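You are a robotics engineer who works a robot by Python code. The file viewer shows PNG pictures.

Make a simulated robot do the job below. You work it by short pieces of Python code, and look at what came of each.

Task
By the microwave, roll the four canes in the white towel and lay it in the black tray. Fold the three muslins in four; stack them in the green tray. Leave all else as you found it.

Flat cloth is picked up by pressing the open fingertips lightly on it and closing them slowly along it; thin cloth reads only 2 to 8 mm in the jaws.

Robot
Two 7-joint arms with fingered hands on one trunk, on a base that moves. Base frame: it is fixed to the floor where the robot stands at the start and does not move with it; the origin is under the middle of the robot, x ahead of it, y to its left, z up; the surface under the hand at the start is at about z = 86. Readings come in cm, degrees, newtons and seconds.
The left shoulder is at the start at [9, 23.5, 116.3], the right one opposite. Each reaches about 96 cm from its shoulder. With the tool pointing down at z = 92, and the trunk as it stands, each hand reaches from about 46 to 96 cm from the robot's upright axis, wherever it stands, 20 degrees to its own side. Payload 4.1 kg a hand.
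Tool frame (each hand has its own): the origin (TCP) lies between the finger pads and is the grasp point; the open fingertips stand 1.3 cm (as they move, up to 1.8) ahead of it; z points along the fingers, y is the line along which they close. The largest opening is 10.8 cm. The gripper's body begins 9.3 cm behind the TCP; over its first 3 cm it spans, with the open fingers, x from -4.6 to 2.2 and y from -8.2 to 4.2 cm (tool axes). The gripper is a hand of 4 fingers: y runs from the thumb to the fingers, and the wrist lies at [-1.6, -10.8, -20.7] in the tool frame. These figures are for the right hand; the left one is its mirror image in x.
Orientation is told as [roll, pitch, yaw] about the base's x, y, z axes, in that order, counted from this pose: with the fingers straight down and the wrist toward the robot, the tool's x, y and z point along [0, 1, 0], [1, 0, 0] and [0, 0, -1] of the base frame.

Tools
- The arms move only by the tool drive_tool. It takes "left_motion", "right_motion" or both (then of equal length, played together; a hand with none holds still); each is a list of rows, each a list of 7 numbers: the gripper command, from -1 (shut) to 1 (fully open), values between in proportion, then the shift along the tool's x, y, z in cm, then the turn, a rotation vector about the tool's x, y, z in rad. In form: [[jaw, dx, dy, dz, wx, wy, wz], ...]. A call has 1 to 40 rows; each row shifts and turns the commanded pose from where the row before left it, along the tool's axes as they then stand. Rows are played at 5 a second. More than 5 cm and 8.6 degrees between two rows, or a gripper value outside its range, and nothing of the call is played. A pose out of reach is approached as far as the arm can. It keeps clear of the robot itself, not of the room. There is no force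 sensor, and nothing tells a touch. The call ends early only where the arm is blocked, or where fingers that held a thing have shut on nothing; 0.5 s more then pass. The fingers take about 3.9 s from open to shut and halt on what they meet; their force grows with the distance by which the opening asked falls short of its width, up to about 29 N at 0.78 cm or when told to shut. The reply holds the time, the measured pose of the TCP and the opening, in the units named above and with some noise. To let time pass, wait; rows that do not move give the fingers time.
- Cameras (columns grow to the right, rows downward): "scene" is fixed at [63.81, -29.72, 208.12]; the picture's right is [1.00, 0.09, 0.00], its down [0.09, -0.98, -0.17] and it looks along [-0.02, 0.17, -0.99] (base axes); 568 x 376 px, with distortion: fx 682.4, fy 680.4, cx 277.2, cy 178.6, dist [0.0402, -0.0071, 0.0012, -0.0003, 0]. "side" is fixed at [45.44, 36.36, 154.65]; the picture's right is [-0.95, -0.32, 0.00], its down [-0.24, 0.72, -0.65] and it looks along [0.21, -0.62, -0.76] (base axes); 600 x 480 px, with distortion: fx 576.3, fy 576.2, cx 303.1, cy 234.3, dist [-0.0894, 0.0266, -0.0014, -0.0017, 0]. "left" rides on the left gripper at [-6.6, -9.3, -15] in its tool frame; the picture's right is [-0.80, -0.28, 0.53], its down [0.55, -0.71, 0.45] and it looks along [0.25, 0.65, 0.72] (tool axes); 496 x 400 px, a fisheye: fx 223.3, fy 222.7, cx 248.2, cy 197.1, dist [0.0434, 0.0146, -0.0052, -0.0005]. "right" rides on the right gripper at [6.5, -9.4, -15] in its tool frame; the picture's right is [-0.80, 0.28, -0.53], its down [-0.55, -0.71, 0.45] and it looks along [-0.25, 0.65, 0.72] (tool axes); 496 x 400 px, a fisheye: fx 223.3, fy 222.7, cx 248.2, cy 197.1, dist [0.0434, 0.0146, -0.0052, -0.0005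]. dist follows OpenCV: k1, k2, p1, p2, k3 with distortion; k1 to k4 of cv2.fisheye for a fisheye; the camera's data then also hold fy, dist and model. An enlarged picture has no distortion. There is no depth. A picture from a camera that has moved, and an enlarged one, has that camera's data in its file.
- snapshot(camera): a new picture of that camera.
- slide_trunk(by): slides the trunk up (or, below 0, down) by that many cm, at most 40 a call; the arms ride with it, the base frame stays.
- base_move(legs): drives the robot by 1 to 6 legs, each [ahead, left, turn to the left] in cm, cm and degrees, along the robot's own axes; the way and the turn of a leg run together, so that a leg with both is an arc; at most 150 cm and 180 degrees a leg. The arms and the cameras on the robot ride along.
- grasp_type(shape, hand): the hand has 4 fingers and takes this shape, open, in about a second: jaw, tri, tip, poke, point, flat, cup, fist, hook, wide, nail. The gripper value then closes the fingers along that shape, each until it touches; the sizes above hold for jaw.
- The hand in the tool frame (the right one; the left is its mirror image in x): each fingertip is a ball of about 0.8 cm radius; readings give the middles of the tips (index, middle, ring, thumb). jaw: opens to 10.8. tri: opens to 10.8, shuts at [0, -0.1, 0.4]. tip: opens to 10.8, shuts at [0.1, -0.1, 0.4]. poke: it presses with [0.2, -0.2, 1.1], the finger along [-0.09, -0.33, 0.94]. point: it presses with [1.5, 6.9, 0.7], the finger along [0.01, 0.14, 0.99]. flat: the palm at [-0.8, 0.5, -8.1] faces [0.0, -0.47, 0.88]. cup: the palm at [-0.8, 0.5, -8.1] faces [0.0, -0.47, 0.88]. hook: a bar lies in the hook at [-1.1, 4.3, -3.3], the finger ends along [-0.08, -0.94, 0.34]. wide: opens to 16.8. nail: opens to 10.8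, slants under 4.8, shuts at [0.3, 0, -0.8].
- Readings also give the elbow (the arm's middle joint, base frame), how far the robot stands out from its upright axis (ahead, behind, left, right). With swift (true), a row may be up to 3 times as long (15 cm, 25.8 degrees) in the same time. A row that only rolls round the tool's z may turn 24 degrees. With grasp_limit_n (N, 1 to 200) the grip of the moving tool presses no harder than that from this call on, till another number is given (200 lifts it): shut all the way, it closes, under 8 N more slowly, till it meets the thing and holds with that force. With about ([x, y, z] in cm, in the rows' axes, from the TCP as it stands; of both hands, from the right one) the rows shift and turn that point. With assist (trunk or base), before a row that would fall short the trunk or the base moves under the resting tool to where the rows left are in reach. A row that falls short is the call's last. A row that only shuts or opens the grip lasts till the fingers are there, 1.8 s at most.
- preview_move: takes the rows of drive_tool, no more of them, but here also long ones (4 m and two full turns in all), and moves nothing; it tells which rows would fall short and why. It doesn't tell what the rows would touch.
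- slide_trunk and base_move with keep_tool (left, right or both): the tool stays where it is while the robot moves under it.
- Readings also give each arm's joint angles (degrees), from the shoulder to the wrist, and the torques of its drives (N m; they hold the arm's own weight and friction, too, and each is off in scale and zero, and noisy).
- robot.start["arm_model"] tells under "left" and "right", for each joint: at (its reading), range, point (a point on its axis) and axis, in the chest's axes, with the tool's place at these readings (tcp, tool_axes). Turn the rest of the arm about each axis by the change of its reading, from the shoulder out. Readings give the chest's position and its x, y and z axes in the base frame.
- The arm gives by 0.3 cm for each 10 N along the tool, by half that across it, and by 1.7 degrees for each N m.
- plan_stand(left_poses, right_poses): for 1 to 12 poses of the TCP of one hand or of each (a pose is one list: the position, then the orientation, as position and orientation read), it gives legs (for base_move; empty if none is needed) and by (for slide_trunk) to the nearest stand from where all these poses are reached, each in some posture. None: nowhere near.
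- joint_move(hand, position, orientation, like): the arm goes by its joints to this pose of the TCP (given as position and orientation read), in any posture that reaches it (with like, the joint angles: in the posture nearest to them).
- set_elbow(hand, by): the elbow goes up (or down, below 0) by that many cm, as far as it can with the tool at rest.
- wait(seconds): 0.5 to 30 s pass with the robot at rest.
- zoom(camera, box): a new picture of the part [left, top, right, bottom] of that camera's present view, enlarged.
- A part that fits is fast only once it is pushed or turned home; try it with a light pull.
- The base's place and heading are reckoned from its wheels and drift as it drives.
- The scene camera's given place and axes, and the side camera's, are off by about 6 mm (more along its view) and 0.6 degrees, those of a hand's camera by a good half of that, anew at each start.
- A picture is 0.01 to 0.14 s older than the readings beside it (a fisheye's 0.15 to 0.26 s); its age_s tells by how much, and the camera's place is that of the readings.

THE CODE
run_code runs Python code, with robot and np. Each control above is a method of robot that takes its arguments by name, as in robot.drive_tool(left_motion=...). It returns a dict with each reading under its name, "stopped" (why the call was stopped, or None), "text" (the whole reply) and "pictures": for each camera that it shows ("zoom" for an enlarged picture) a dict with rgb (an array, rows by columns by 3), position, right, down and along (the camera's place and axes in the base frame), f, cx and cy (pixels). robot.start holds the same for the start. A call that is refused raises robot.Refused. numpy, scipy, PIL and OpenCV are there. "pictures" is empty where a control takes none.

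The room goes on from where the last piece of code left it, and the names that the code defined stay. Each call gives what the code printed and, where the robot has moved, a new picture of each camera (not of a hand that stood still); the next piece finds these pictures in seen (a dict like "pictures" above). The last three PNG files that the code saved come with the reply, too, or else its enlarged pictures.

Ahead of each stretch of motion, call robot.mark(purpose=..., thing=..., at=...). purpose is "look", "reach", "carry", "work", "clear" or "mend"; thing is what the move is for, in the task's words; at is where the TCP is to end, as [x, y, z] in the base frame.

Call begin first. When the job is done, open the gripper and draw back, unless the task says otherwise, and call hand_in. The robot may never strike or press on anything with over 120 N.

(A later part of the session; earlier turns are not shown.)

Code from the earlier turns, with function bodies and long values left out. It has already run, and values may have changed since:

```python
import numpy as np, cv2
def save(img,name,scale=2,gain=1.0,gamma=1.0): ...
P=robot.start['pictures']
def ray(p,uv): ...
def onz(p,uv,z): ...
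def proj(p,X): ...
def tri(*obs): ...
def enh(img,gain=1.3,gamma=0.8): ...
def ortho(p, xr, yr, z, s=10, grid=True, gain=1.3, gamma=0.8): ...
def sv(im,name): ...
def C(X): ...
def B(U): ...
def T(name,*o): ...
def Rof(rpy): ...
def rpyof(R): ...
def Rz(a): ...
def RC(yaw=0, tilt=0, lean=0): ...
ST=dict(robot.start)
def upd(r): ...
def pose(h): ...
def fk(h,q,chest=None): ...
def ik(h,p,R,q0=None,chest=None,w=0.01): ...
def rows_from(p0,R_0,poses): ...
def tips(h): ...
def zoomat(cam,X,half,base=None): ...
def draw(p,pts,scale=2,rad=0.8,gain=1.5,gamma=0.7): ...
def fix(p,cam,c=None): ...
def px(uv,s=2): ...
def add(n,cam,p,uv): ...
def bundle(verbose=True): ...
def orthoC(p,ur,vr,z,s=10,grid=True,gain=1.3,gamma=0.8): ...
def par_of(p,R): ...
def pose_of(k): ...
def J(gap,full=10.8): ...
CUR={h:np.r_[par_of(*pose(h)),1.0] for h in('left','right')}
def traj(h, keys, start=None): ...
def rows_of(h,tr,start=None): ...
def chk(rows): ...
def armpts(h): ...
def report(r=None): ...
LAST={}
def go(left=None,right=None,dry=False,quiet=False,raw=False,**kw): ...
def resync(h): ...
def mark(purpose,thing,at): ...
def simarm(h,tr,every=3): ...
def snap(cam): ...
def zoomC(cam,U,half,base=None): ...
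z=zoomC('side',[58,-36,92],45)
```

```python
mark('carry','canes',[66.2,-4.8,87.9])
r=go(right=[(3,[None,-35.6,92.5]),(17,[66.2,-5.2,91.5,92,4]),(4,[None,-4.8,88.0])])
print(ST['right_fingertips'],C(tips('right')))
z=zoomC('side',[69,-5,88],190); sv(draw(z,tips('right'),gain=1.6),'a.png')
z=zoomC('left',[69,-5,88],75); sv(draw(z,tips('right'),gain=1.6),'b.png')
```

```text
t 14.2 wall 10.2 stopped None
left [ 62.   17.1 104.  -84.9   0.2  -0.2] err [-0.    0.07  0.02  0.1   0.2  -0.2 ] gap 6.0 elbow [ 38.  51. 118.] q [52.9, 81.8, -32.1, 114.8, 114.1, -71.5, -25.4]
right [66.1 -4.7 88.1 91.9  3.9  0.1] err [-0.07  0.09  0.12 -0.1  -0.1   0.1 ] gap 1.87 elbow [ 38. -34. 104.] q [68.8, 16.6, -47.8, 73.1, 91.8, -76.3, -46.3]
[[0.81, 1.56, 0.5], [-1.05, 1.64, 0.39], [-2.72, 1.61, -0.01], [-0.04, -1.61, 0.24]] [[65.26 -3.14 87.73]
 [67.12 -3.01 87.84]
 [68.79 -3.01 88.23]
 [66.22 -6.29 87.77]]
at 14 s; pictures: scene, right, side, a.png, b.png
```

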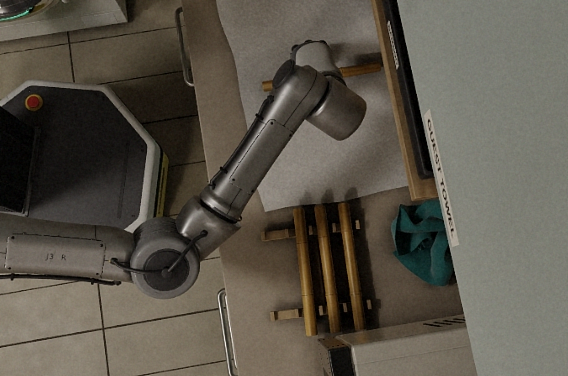

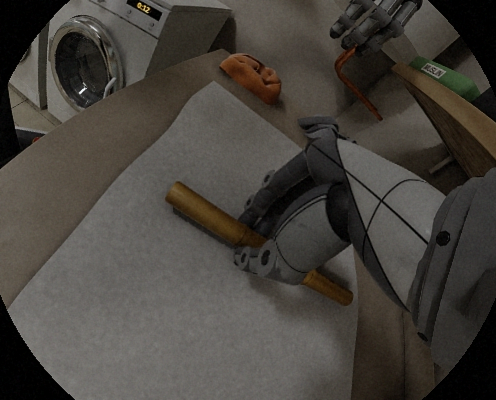

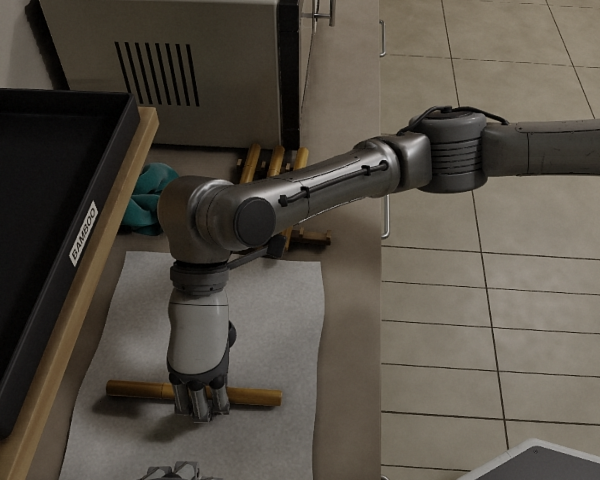

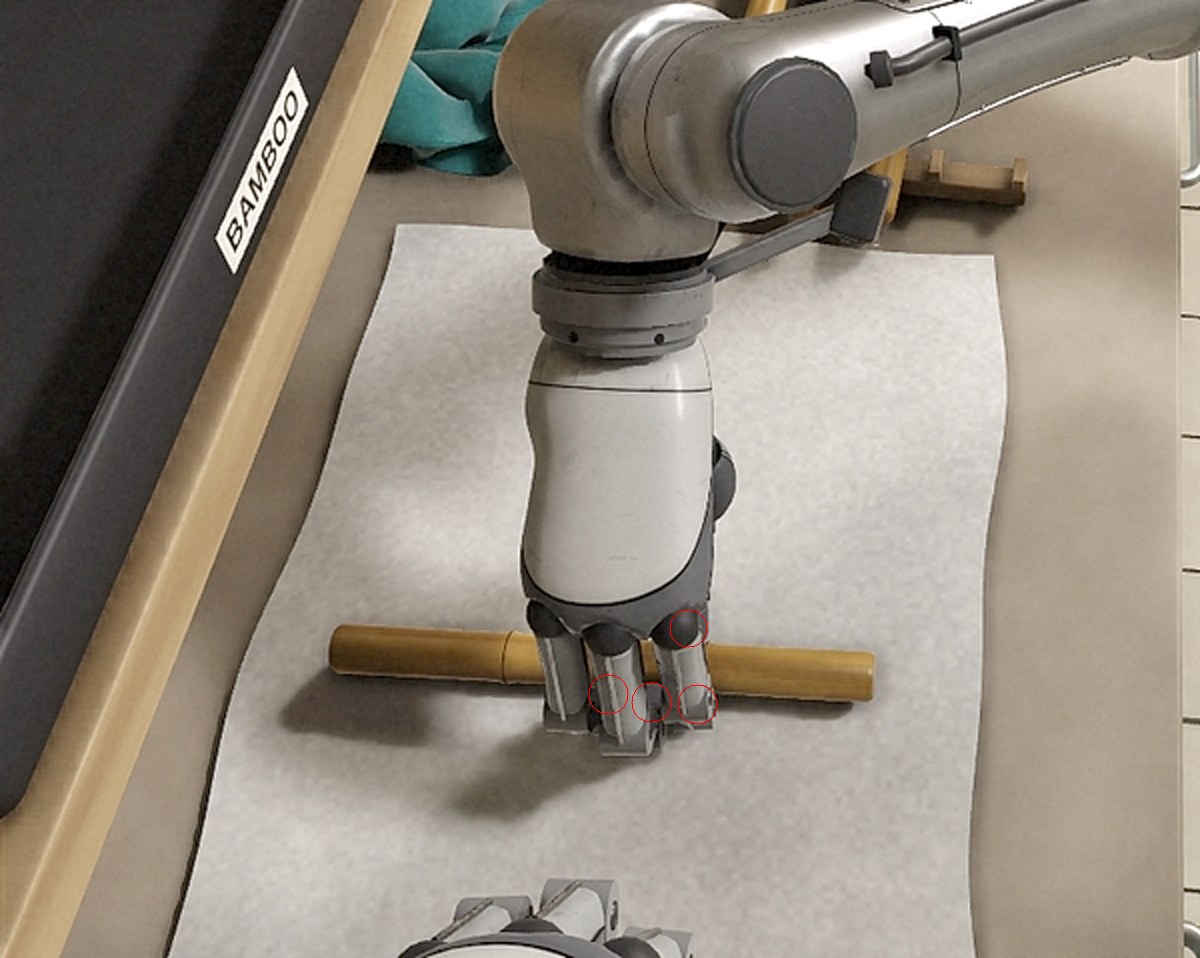

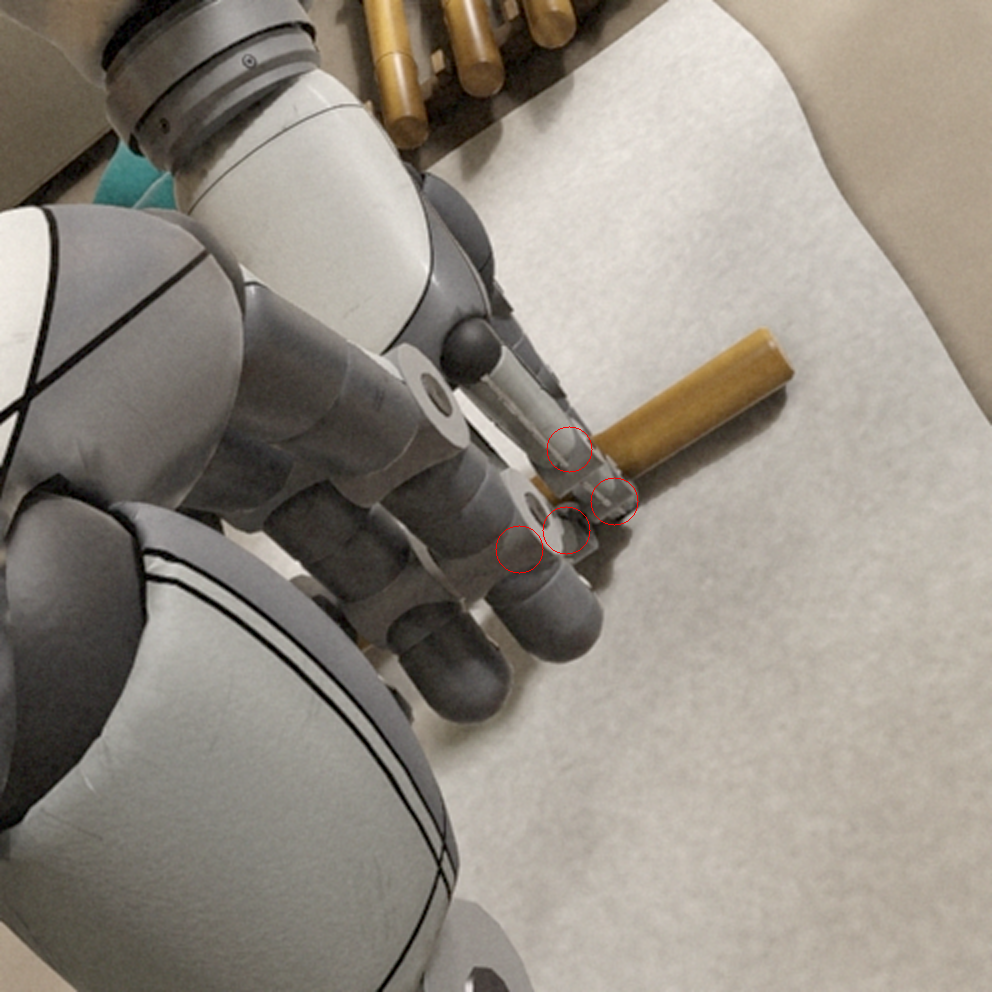

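```python
zs=zoomC('side',[69,-5,88],190); rr=fix(snap('right'),'right')
T('near',(zs,px((873,677))),(rr,(171,192))); T('far',(zs,px((333,650))),(rr,(349,298)))
z=robot.zoom(camera='right',box=[300,0,496,190])['pictures']['zoom']; save(z['rgb'],'a.png',2,1.8,0.7); ZR1=fix(z,'right')
z=robot.zoom(camera='right',box=[190,30,330,150])['pictures']['zoom']; save(z['rgb'],'b.png',2,1.8,0.7); ZR2=fix(z,'right')
z=robot.zoom(camera='left',box=[0,200,250,400])['pictures']['zoom']; save(z['rgb'],'c.png',2,1.5,0.7); ZL1=fix(z,'left')
```

```text
near [57.92  9.1  87.82] ctr [58.43 -4.88 87.82] [0.01, 0.01]
far [79.18 15.1  87.66] ctr [80.5  -4.08 87.66] [0.0, 0.0]
at 14 s; pictures: a.png, b.png, c.png
```

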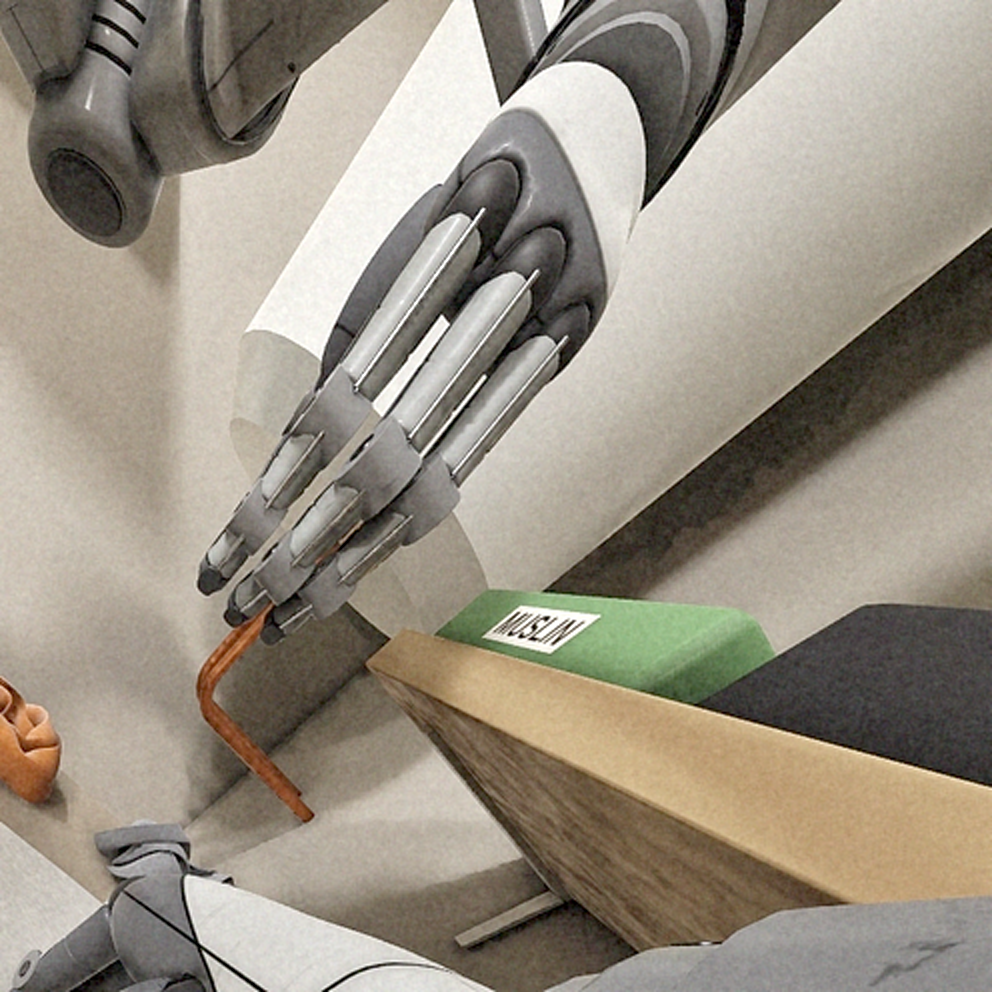

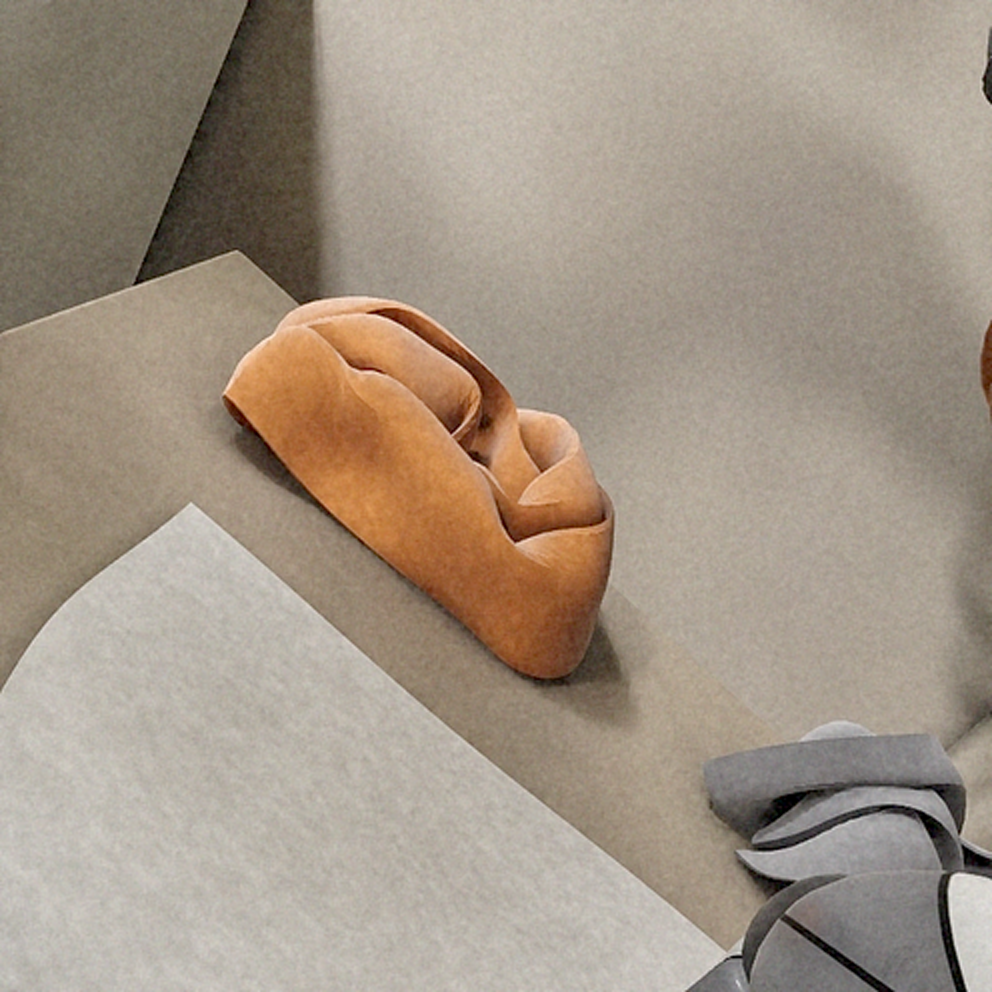

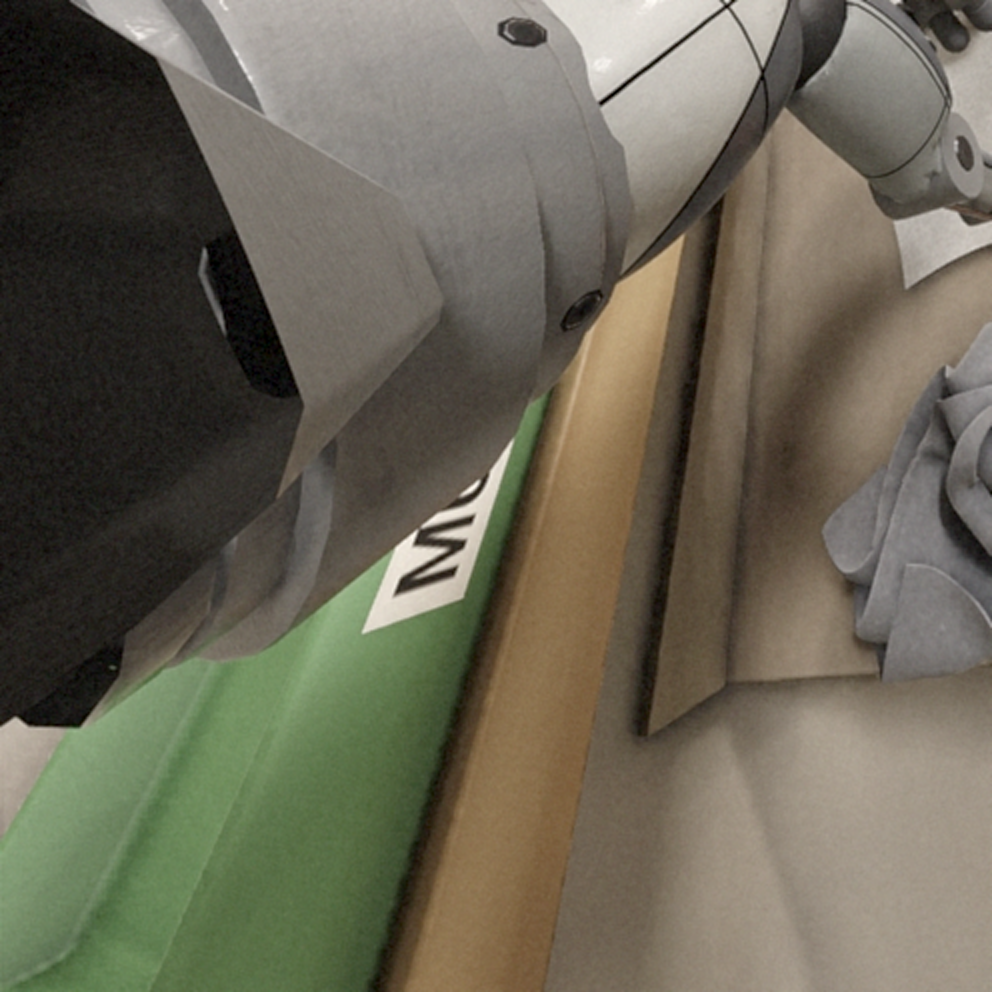

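```python
z=zoomC('scene',[62,-39,88],85); sv(orthoC(z,(50,80),(-54,-24),88.2,30),'a.png')
mark('carry','canes',[66.2,-4.8,87.65])
r=go(right=[(2,[None,None,87.65]),(3,[None,None,None,None,None,None,J(2.9)])],quiet=True)
mark('reach','canes',[60.3,-36,91.5])
r=go(right=[(3,[None,None,92.0]),(17,[60.3,-36,91.5,-2.4,12])])
z=zoomC('scene',[68,-15,88],130); sv(orthoC(z,(50,85),(-45,10),87.4,20),'b.png')
```

```text
t 20.6 wall 5.8 stopped None
left [ 6.20e+01  1.70e+01  1.04e+02 -8.49e+01  2.00e-01 -1.00e-01] err [-0.03  0.02  0.03  0.1   0.2  -0.1 ] gap 6.0 elbow [ 38.  51. 117.] q [52.9, 81.7, -32.1, 114.6, 114.2, -71.6, -25.6]
right [ 60.1 -35.9  91.7  -2.4  11.8   0.1] err [-0.16  0.05  0.23  0.   -0.2   0.1 ] gap 3.05 elbow [ 19. -54.  96.] q [37.1, 46.5, -35.0, 120.5, 28.6, -77.6, 47.5]
at 21 s; pictures: scene, right, side, a.png, b.png
```

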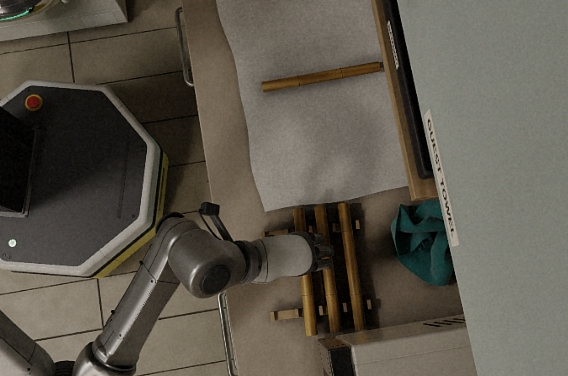

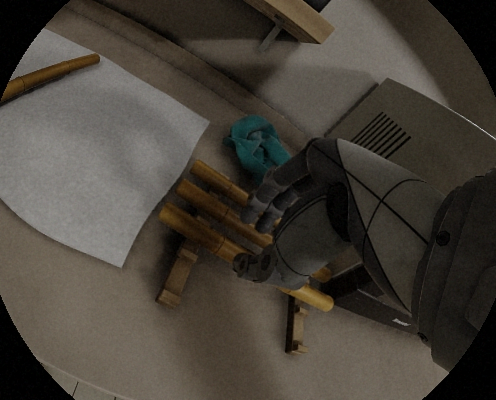

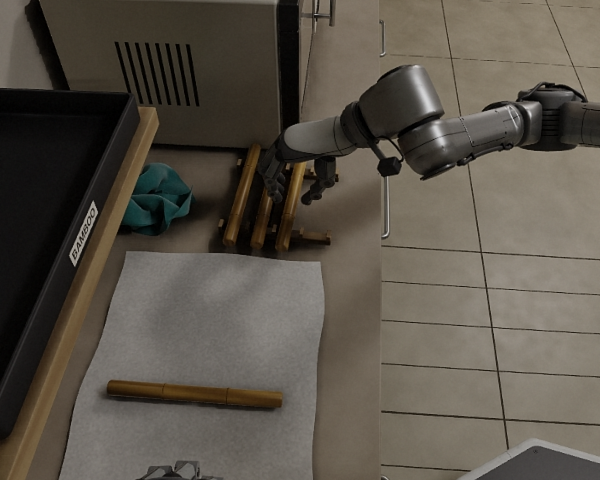

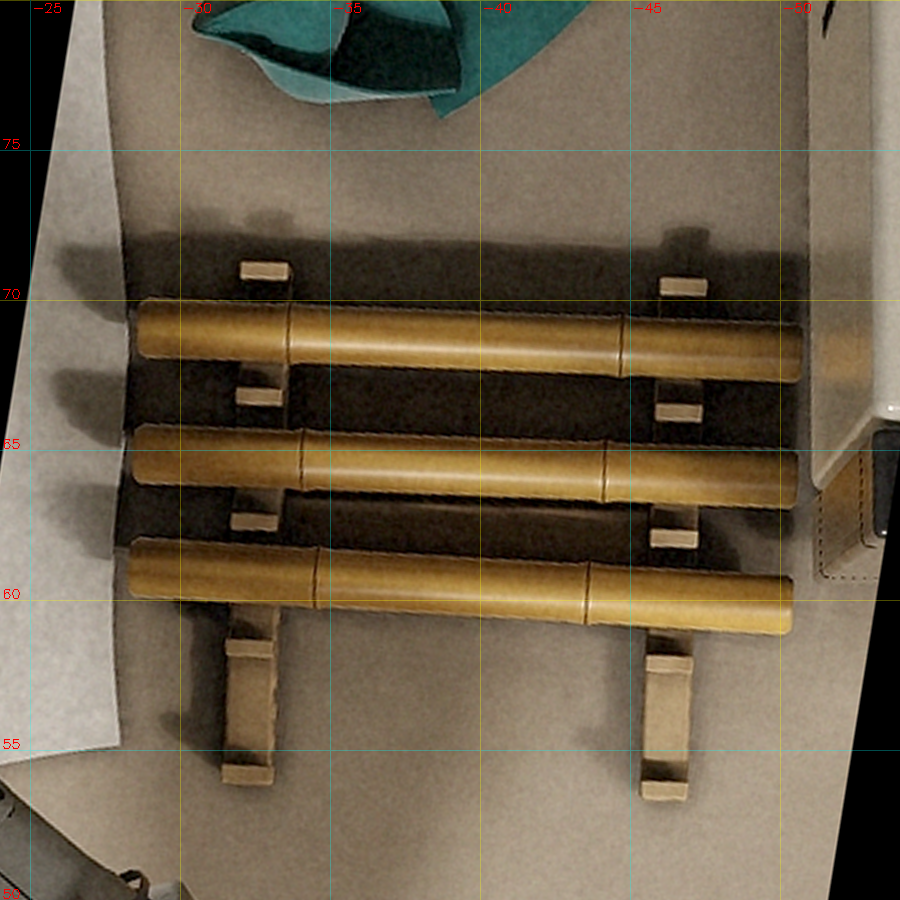

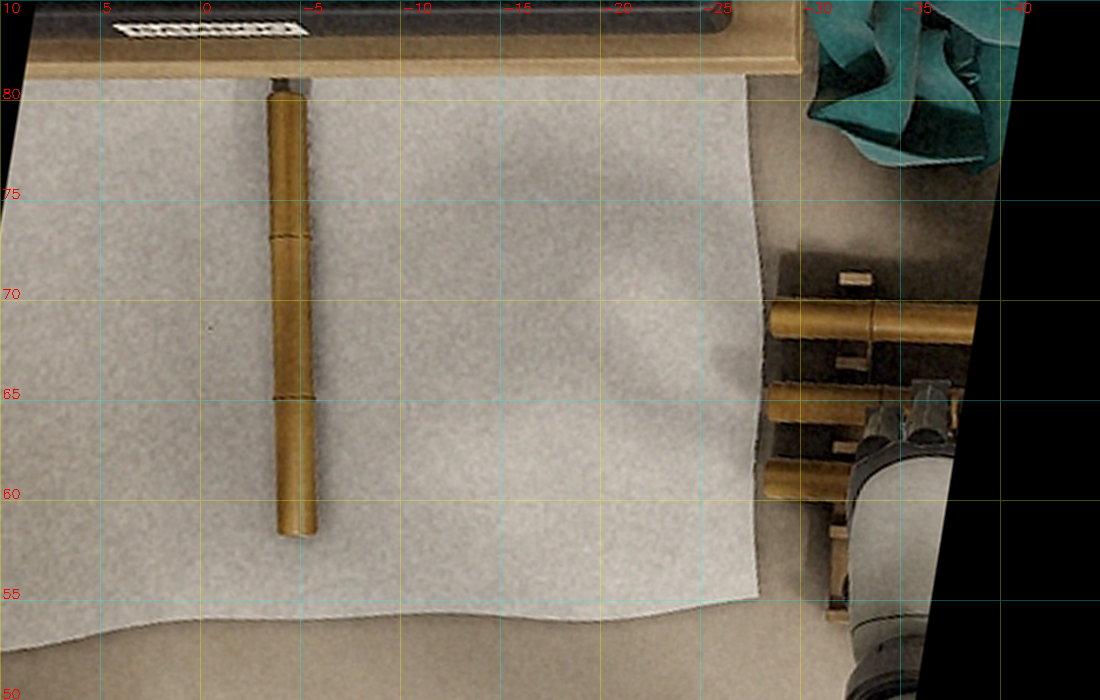

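```python
def cane(u,yaw,vt,nxt):
    mark('reach','canes',[u-0.05,-36,88.55])
    go(right=[(4,[u-0.33,-36,88.6,yaw,14,0,J(2.6)]),(3,[u-0.08,None,88.55,None,None,None,-1])],grasp_limit_n=12)
    g=ST['right_finger_gap']; assert 1.5<g<2.3,g
    mark('carry','canes',[66.2,vt,87.75])
    go(right=[(3,[None,-35.4,93.0]),(17,[66.2,vt-0.8,92.0,92,10]),(5,[None,vt,87.75]),(3,[None,vt-0.25,None,None,None,None,J(2.6)])])
    if nxt is not None:
        mark('reach','canes',[nxt-0.33,-36,91.5])
        go(right=[(3,[None,vt-0.8,92.0]),(17,[nxt-0.33,-36,91.5,-2.4,14])])
cane(60.63,-3.2,-8.9,64.55)
z=zoomC('scene',[68,-25,88],150); sv(orthoC(z,(50,85),(-52,5),87.8,20),'b.png')
```

```text
t 23.4 wall 4.2 stopped None
left [ 6.20e+01  1.70e+01  1.04e+02 -8.49e+01  2.00e-01 -1.00e-01] err [-0.04  0.03  0.04  0.1   0.2  -0.1 ] gap 6.0 elbow [ 38.  51. 117.] q [52.9, 81.7, -32.1, 114.6, 114.2, -71.6, -25.7]
right [ 60.3 -35.9  88.9  -3.2  13.8  -0.2] err [-0.23  0.06  0.35 -0.   -0.2  -0.2 ] gap 1.87 elbow [ 18. -53.  94.] q [33.7, 44.8, -36.4, 119.0, 22.4, -73.9, 48.1]
t 24.5 wall 2.4 stopped stopped in row 5 (right hand): the held thing left the tool; the commanded pose is now the measured one
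time: 24.5
left_position: [56.19, 31.23, 104.02]
left_orientation: [-0.2, -0.2, -71.2]
left_finger_gap: 6.0
left_shape: jaw
left_fingertips: [[-0.94, 3.8, 0.38], [0.97, 3.91, 0.43], [2.64, 3.69, -0.05], [0.38, -3.78, 0.33]]
left_joint angles: [52.8, 81.7, -32.2, 114.6, 114.1, -71.5, -25.7]
left_joint torques: [17.18, 11.66, 12.7, -0.8, -0.54, 0.76, 0.07]
left_elbow: [24.7, 58.6, 117.5]
right_position: [67.02, -19.45, 93.22]
right_orientation: [-0.2, -13.7, 11.5]
right_finger_gap: 0.29
right_shape: jaw
right_fingertips: [[0.88, 0.98, 0.51], [-0.98, 1.01, 0.41], [-2.64, 1.16, 0.07], [0.07, -0.89, 0.32]]
right_joint angles: [38.3, 45.8, -35.8, 121.6, 26.8, -78.5, 48.8]
right_joint torques: [17.7, 7.38, 8.54, 4.27, -1.26, 0.6, 0.15]
right_elbow: [31.7, -47.3, 96.1]
right joints allow a turn about the tool's z of: [50.0, -230.0]
trunk travel left (down, up): [-65.7, 28.3]
robot x, y, heading: [-0.04, 0.15, -0.2]
stands out: [72.0, 29.0, 66.0, 55.0]
chest position: [0.45, 0.09, 114.99]
chest axes: [[1.0, 0.0002, -0.0039], [-0.0002, 1.0, -0.0007], [0.0039, 0.0007, 1.0]]
stopped in row 5 (right hand): the held thing left the tool; the commanded pose is now the measured one
left [ 62.   17.  104.  -84.9   0.2  -0.2] err [-0.01  0.03  0.02  0.1   0.2  -0.2 ] gap 6.0 elbow [ 38.  51. 118.] q [52.8, 81.7, -32.2, 114.6, 114.1, -71.5, -25.7]
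right [ 60.5 -34.8  93.2  -2.2  13.7  -0.2] err [ -5.69 -25.62   5.47 -94.2    3.7   -0.2 ] gap 0.29 elbow [ 20. -53.  96.] q [38.3, 45.8, -35.8, 121.6, 26.8, -78.5, 48.8]
Traceback (most recent call last):
  File "code23", line 11, in <module>
    cane(60.63,-3.2,-8.9,64.55)
    ~~~~^^^^^^^^^^^^^^^^^^^^^^^
  File "code23", line 7, in cane
    go(right=[(3,[None,-35.4,93.0]),(17,[66.2,vt-0.8,92.0,92,10]),(5,[None,vt,87.75]),(3,[None,vt-0.25,None,None,None,None,J(2.6)])])
    ~~^^^^^^^^^^^^^^^^^^^^^^^^^^^^^^^^^^^^^^^^^^^^^^^^^^^^^^^^^^^^^^^^^^^^^^^^^^^^^^^^^^^^^^^^^^^^^^^^^^^^^^^^^^^^^^^^^^^^^^^^^^^^^^^
  File "code12", line 52, in go
    if r['stopped']: print(r['text']); report(); raise Exception('stopped')
                                                 ^^^^^^^^^^^^^^^^^^^^^^^^^^
Exception: stopped
at 24 s; pictures: scene, right, side
```

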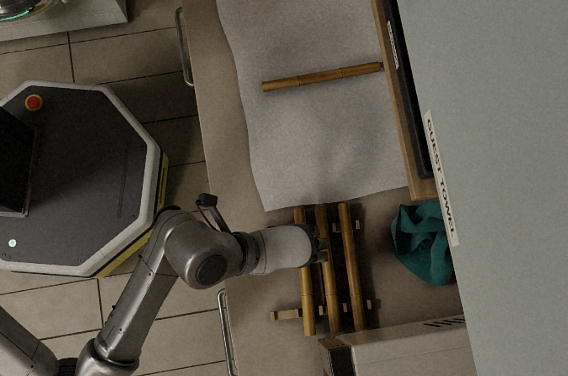

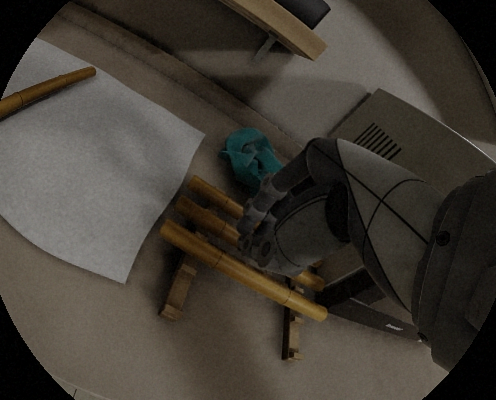

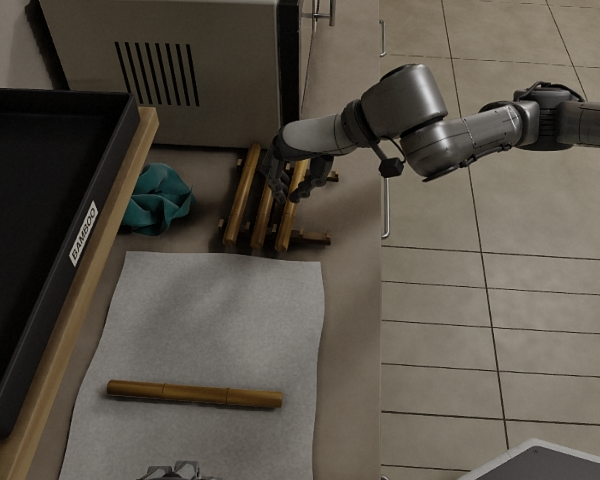

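```python
resync('right'); CUR['right'][6]=-1
z=zoomC('scene',[62,-39,88],85); sv(orthoC(z,(50,80),(-54,-24),88.2,30),'a.png')
z=zoomC('side',[62,-39,88],80); sv(orthoC(z,(50,80),(-54,-24),88.2,30),'b.png')
```

```text
at 24 s; pictures: a.png, b.png
```

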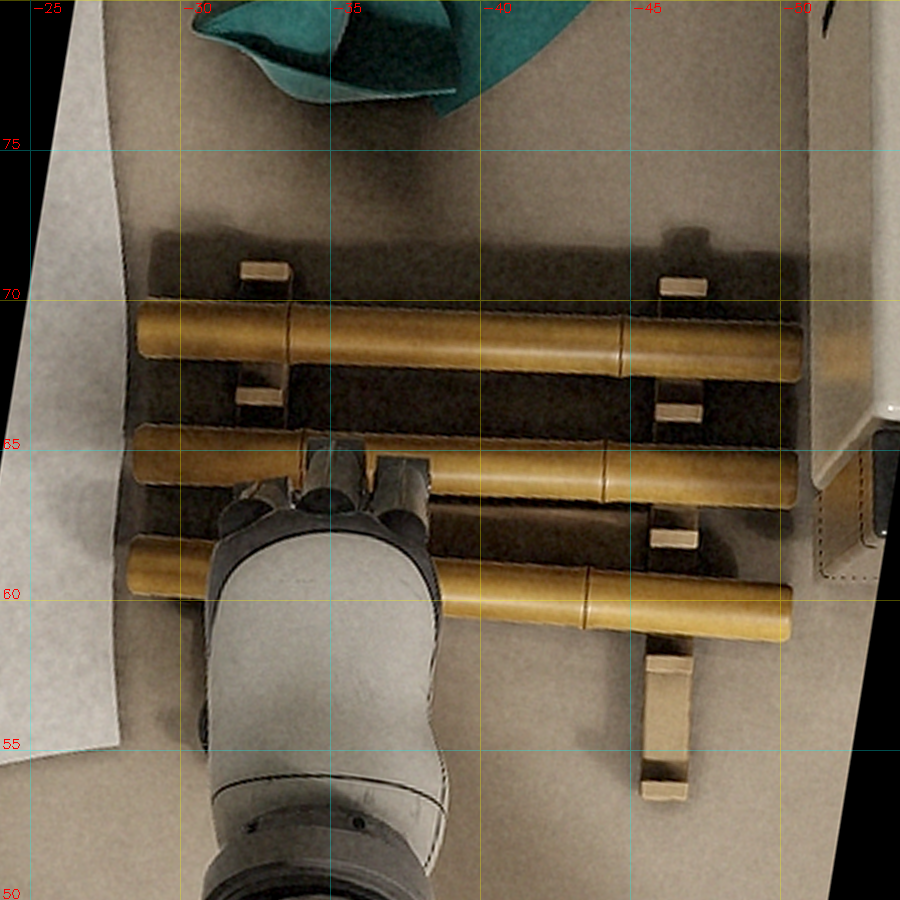

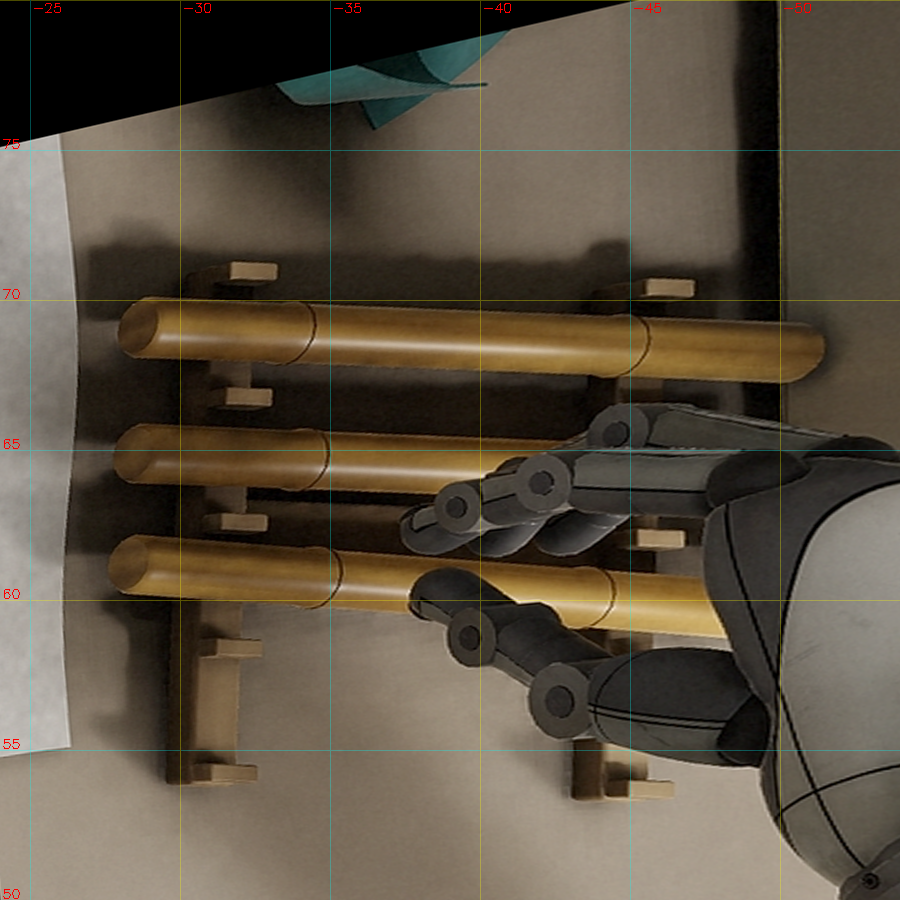

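```python
mark('mend','canes',[60.4,-37.3,88.25])
go(right=[(4,[60.15,-37.3,91.0,-4,14,0,J(2.7)]),(4,[60.15,None,88.25]),(3,[60.4,None,None,None,None,None,-1])],grasp_limit_n=15)
print(C(tips('right')))
z=zoomC('side',[60,-37,90],45); sv(draw(z,tips('right'),gain=2.0),'a.png')
```

```text
t 27.7 wall 4.5 stopped None
left [ 6.20e+01  1.70e+01  1.04e+02 -8.49e+01  2.00e-01 -1.00e-01] err [-0.04  0.03  0.05  0.1   0.2  -0.1 ] gap 6.0 elbow [ 38.  51. 118.] q [52.8, 81.7, -32.2, 114.6, 114.1, -71.5, -25.7]
right [ 60.3 -37.3  88.2  -4.1  14.1   0.2] err [-0.09  0.03  0.   -0.1   0.1   0.2 ] gap 1.8 elbow [ 17. -53.  94.] q [32.3, 45.6, -35.7, 118.2, 22.2, -71.8, 48.0]
[[ 62.17 -36.6   88.28]
 [ 61.97 -38.31  88.27]
 [ 61.7  -40.17  88.66]
 [ 58.96 -37.22  87.6 ]]
at 28 s; pictures: scene, right, side, a.png
```

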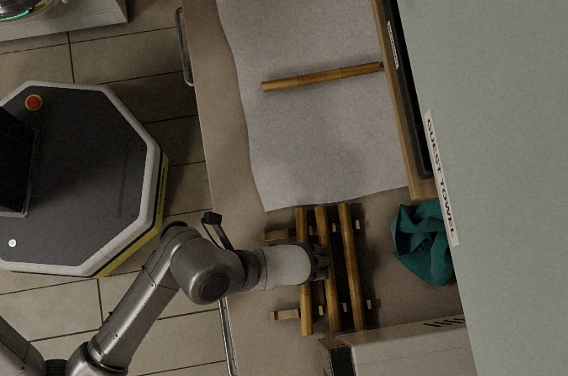

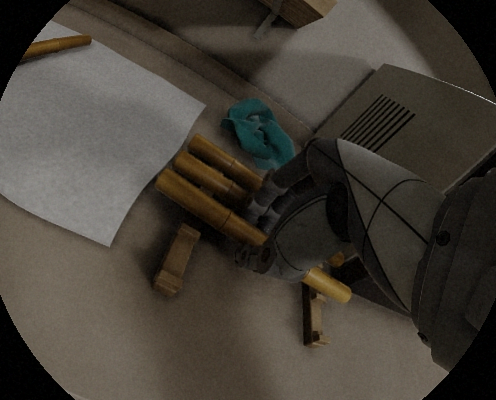

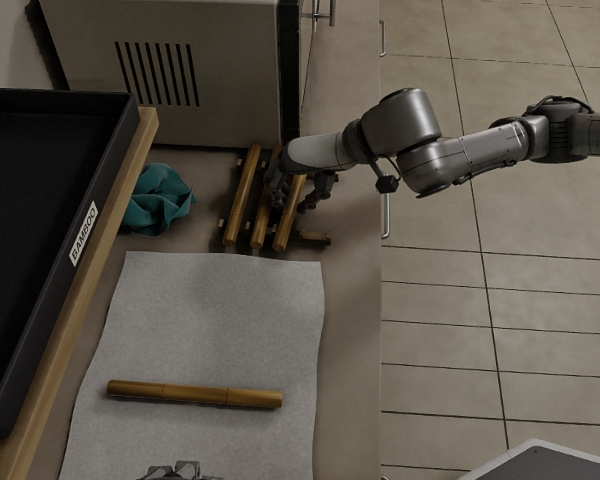

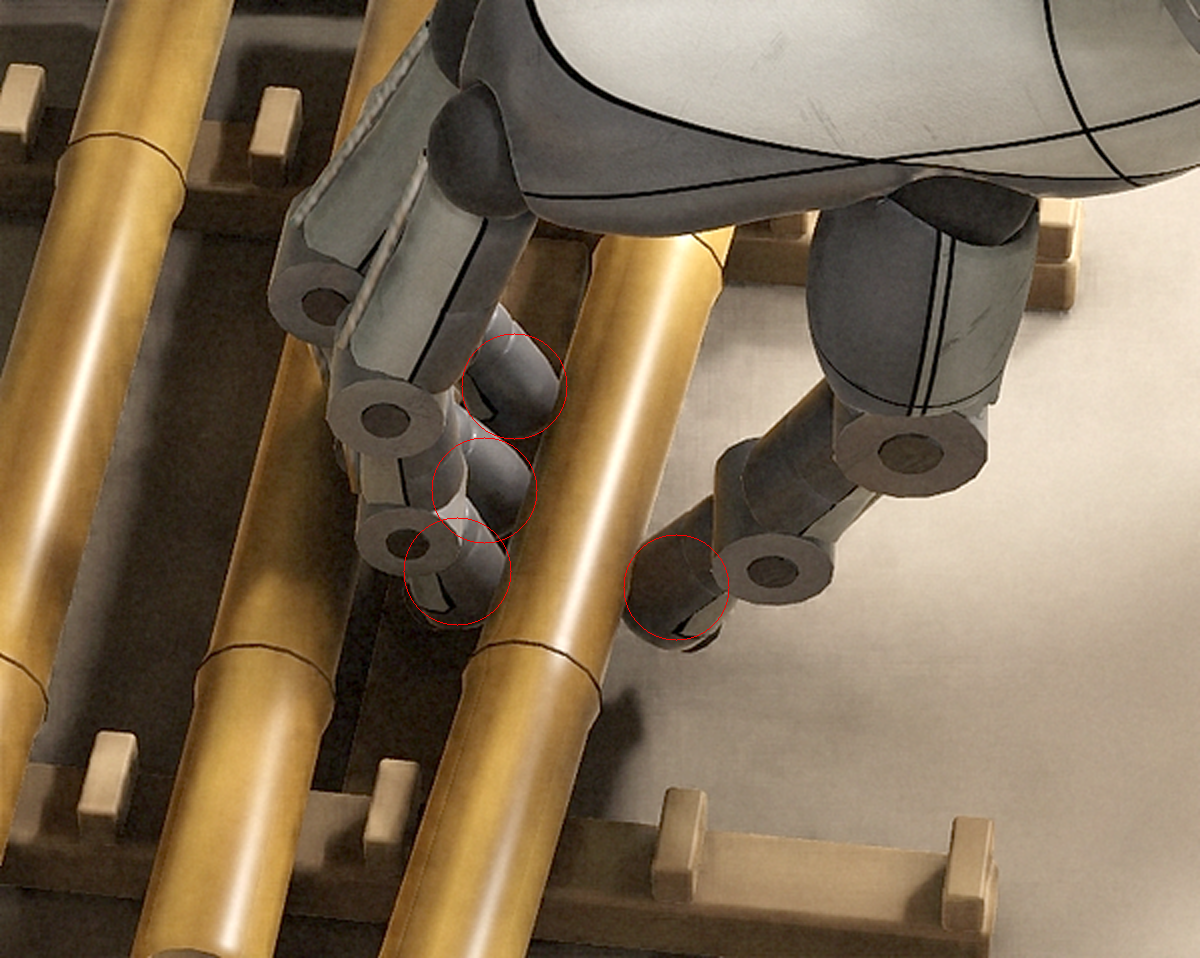

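```python
mark('carry','canes',[67.5,-9.1,87.7])
go(right=[(4,[None,-36.8,93.0]),(18,[67.5,-9.4,90.0,94,3])])
def views(ur,vr,z,s=20,cams=('scene','side'),name='a.png',gain=1.3):
    ims=[]
    for cam in cams:
        b=fix(P[cam] if cam in('scene','side') else snap(cam),cam)
        cs=proj(b,B([[u,v,z] for u in np.linspace(*ur,5) for v in np.linspace(*vr,5)])); H,W=b['rgb'].shape[:2]
        box=[max(0,cs[:,0].min()),max(0,cs[:,1].min()),min(W,cs[:,0].max()),min(H,cs[:,1].max())]
        zz=fix(robot.zoom(camera=cam,box=[int(x) for x in box])['pictures']['zoom'],cam); LAST[cam]=zz
        ims.append(orthoC(zz,ur,vr,z,s,gain=gain))
    sv(np.hstack(ims),name)
views((52,86),(-20,2),88.5,25)
```

```text
t 32.6 wall 8.6 stopped None
left [ 6.20e+01  1.71e+01  1.04e+02 -8.49e+01  2.00e-01 -1.00e-01] err [-0.01  0.05  0.02  0.1   0.2  -0.1 ] gap 6.0 elbow [ 38.  51. 118.] q [52.8, 81.8, -32.1, 114.9, 114.1, -71.4, -25.5]
right [67.6 -9.4 90.  93.9  3.  -0.1] err [ 0.07  0.01 -0.04 -0.1  -0.   -0.1 ] gap 1.85 elbow [ 39. -36. 107.] q [71.5, 19.8, -47.3, 68.9, 96.5, -79.9, -52.6]
at 33 s; pictures: scene, right, side, a.png
```

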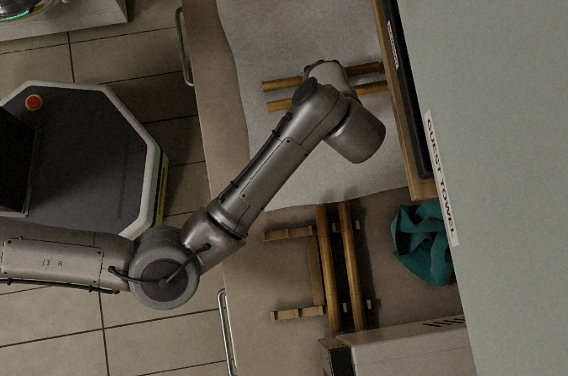

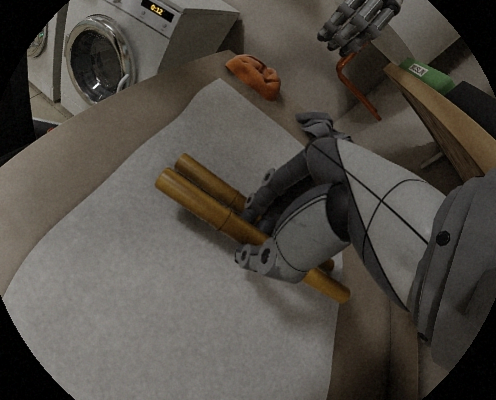

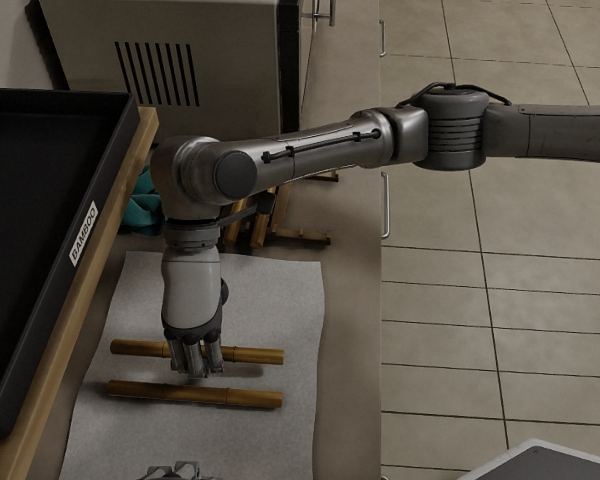

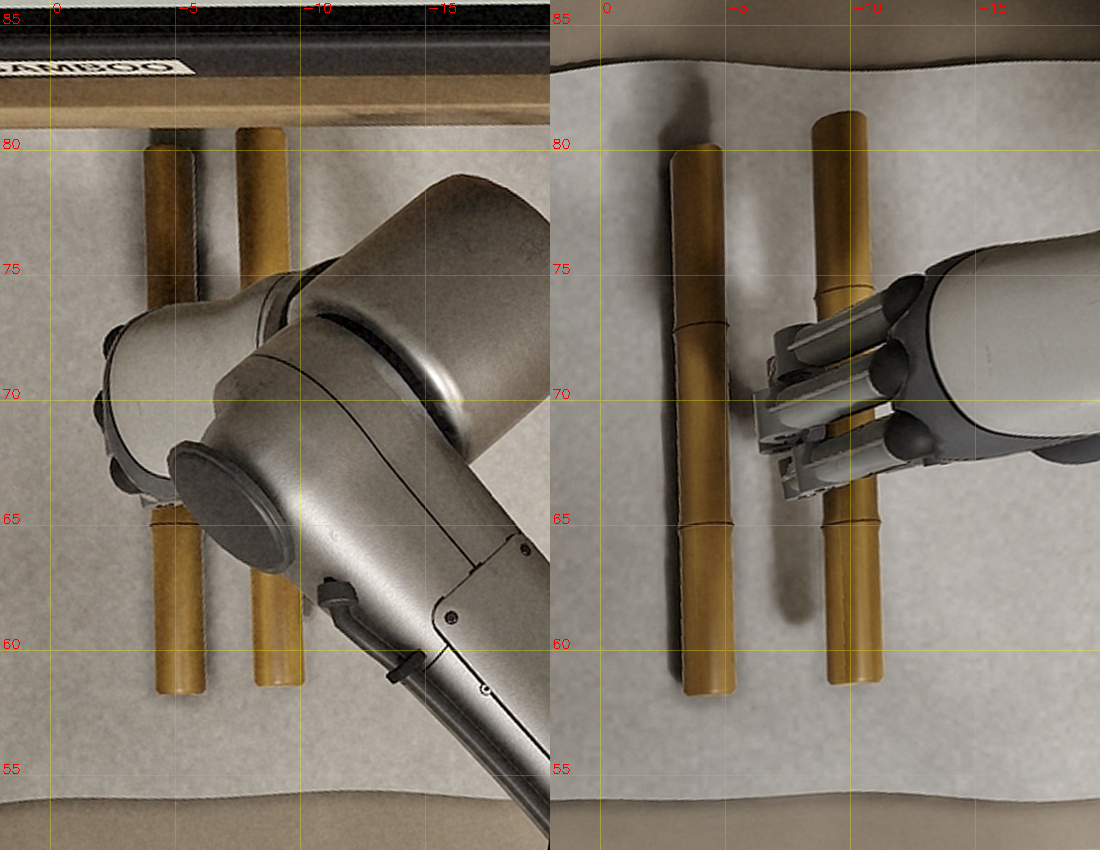

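```python
def sync(*hs):
    for h in hs: resync(h)
def put(vt,yaw,u=67.3):
    mark('carry','canes',[u,vt,87.55])
    go(right=[(4,[u,vt,87.55,yaw,3]),(3,[None,vt-0.2,None,None,None,None,J(2.5)])],quiet=True); report()
def fetch(vt,u,yaw):
    mark('reach','canes',[u-0.3,-37.3,88.25])
    go(right=[(3,[None,vt-0.8,92.0]),(18,[u-0.4,-37.3,91.0,yaw,14,0,J(2.7)])],quiet=True); sync('right')
    go(right=[(4,[u-0.35,-37.3,88.25,yaw,14,0]),(3,[u-0.1,None,None,None,None,None,-1])],grasp_limit_n=15)
    print(C(tips('right')))
put(-9.1,94); fetch(-9.1,64.5,-2.3)
views((52,86),(-52,2),88,16)
```

```text
left [ 6.20e+01  1.71e+01  1.04e+02 -8.49e+01  2.00e-01 -1.00e-01] err [-0.03  0.09  0.03  0.1   0.2  -0.1 ] gap 6.0 elbow [ 38.  51. 118.] q [52.9, 81.7, -32.1, 114.8, 114.1, -71.5, -25.5]
right [67.3 -9.2 87.6 93.9  3.  -0.2] err [ 0.04  0.09  0.02 -0.1  -0.   -0.2 ] gap 2.71 elbow [ 38. -36. 105.] q [69.6, 19.1, -48.0, 68.6, 95.3, -78.6, -53.8]
t 42.1 wall 3.7 stopped None
left [ 6.19e+01  1.70e+01  1.04e+02 -8.49e+01  2.00e-01 -1.00e-01] err [-0.05  0.04  0.05  0.1   0.2  -0.1 ] gap 6.0 elbow [ 38.  51. 118.] q [52.8, 81.6, -32.2, 114.6, 114.1, -71.5, -25.7]
right [ 64.3 -37.3  88.5  -2.2  14.3   0.2] err [-0.07 -0.01  0.23  0.1   0.3   0.2 ] gap 1.7 elbow [ 20. -53.  95.] q [37.4, 44.8, -38.2, 110.8, 25.1, -67.2, 46.0]
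[[ 65.88 -36.55  88.48]
 [ 65.89 -38.37  88.45]
 [ 65.74 -40.19  88.73]
 [ 62.92 -37.27  87.85]]
at 42 s; pictures: scene, right, side, a.png
```

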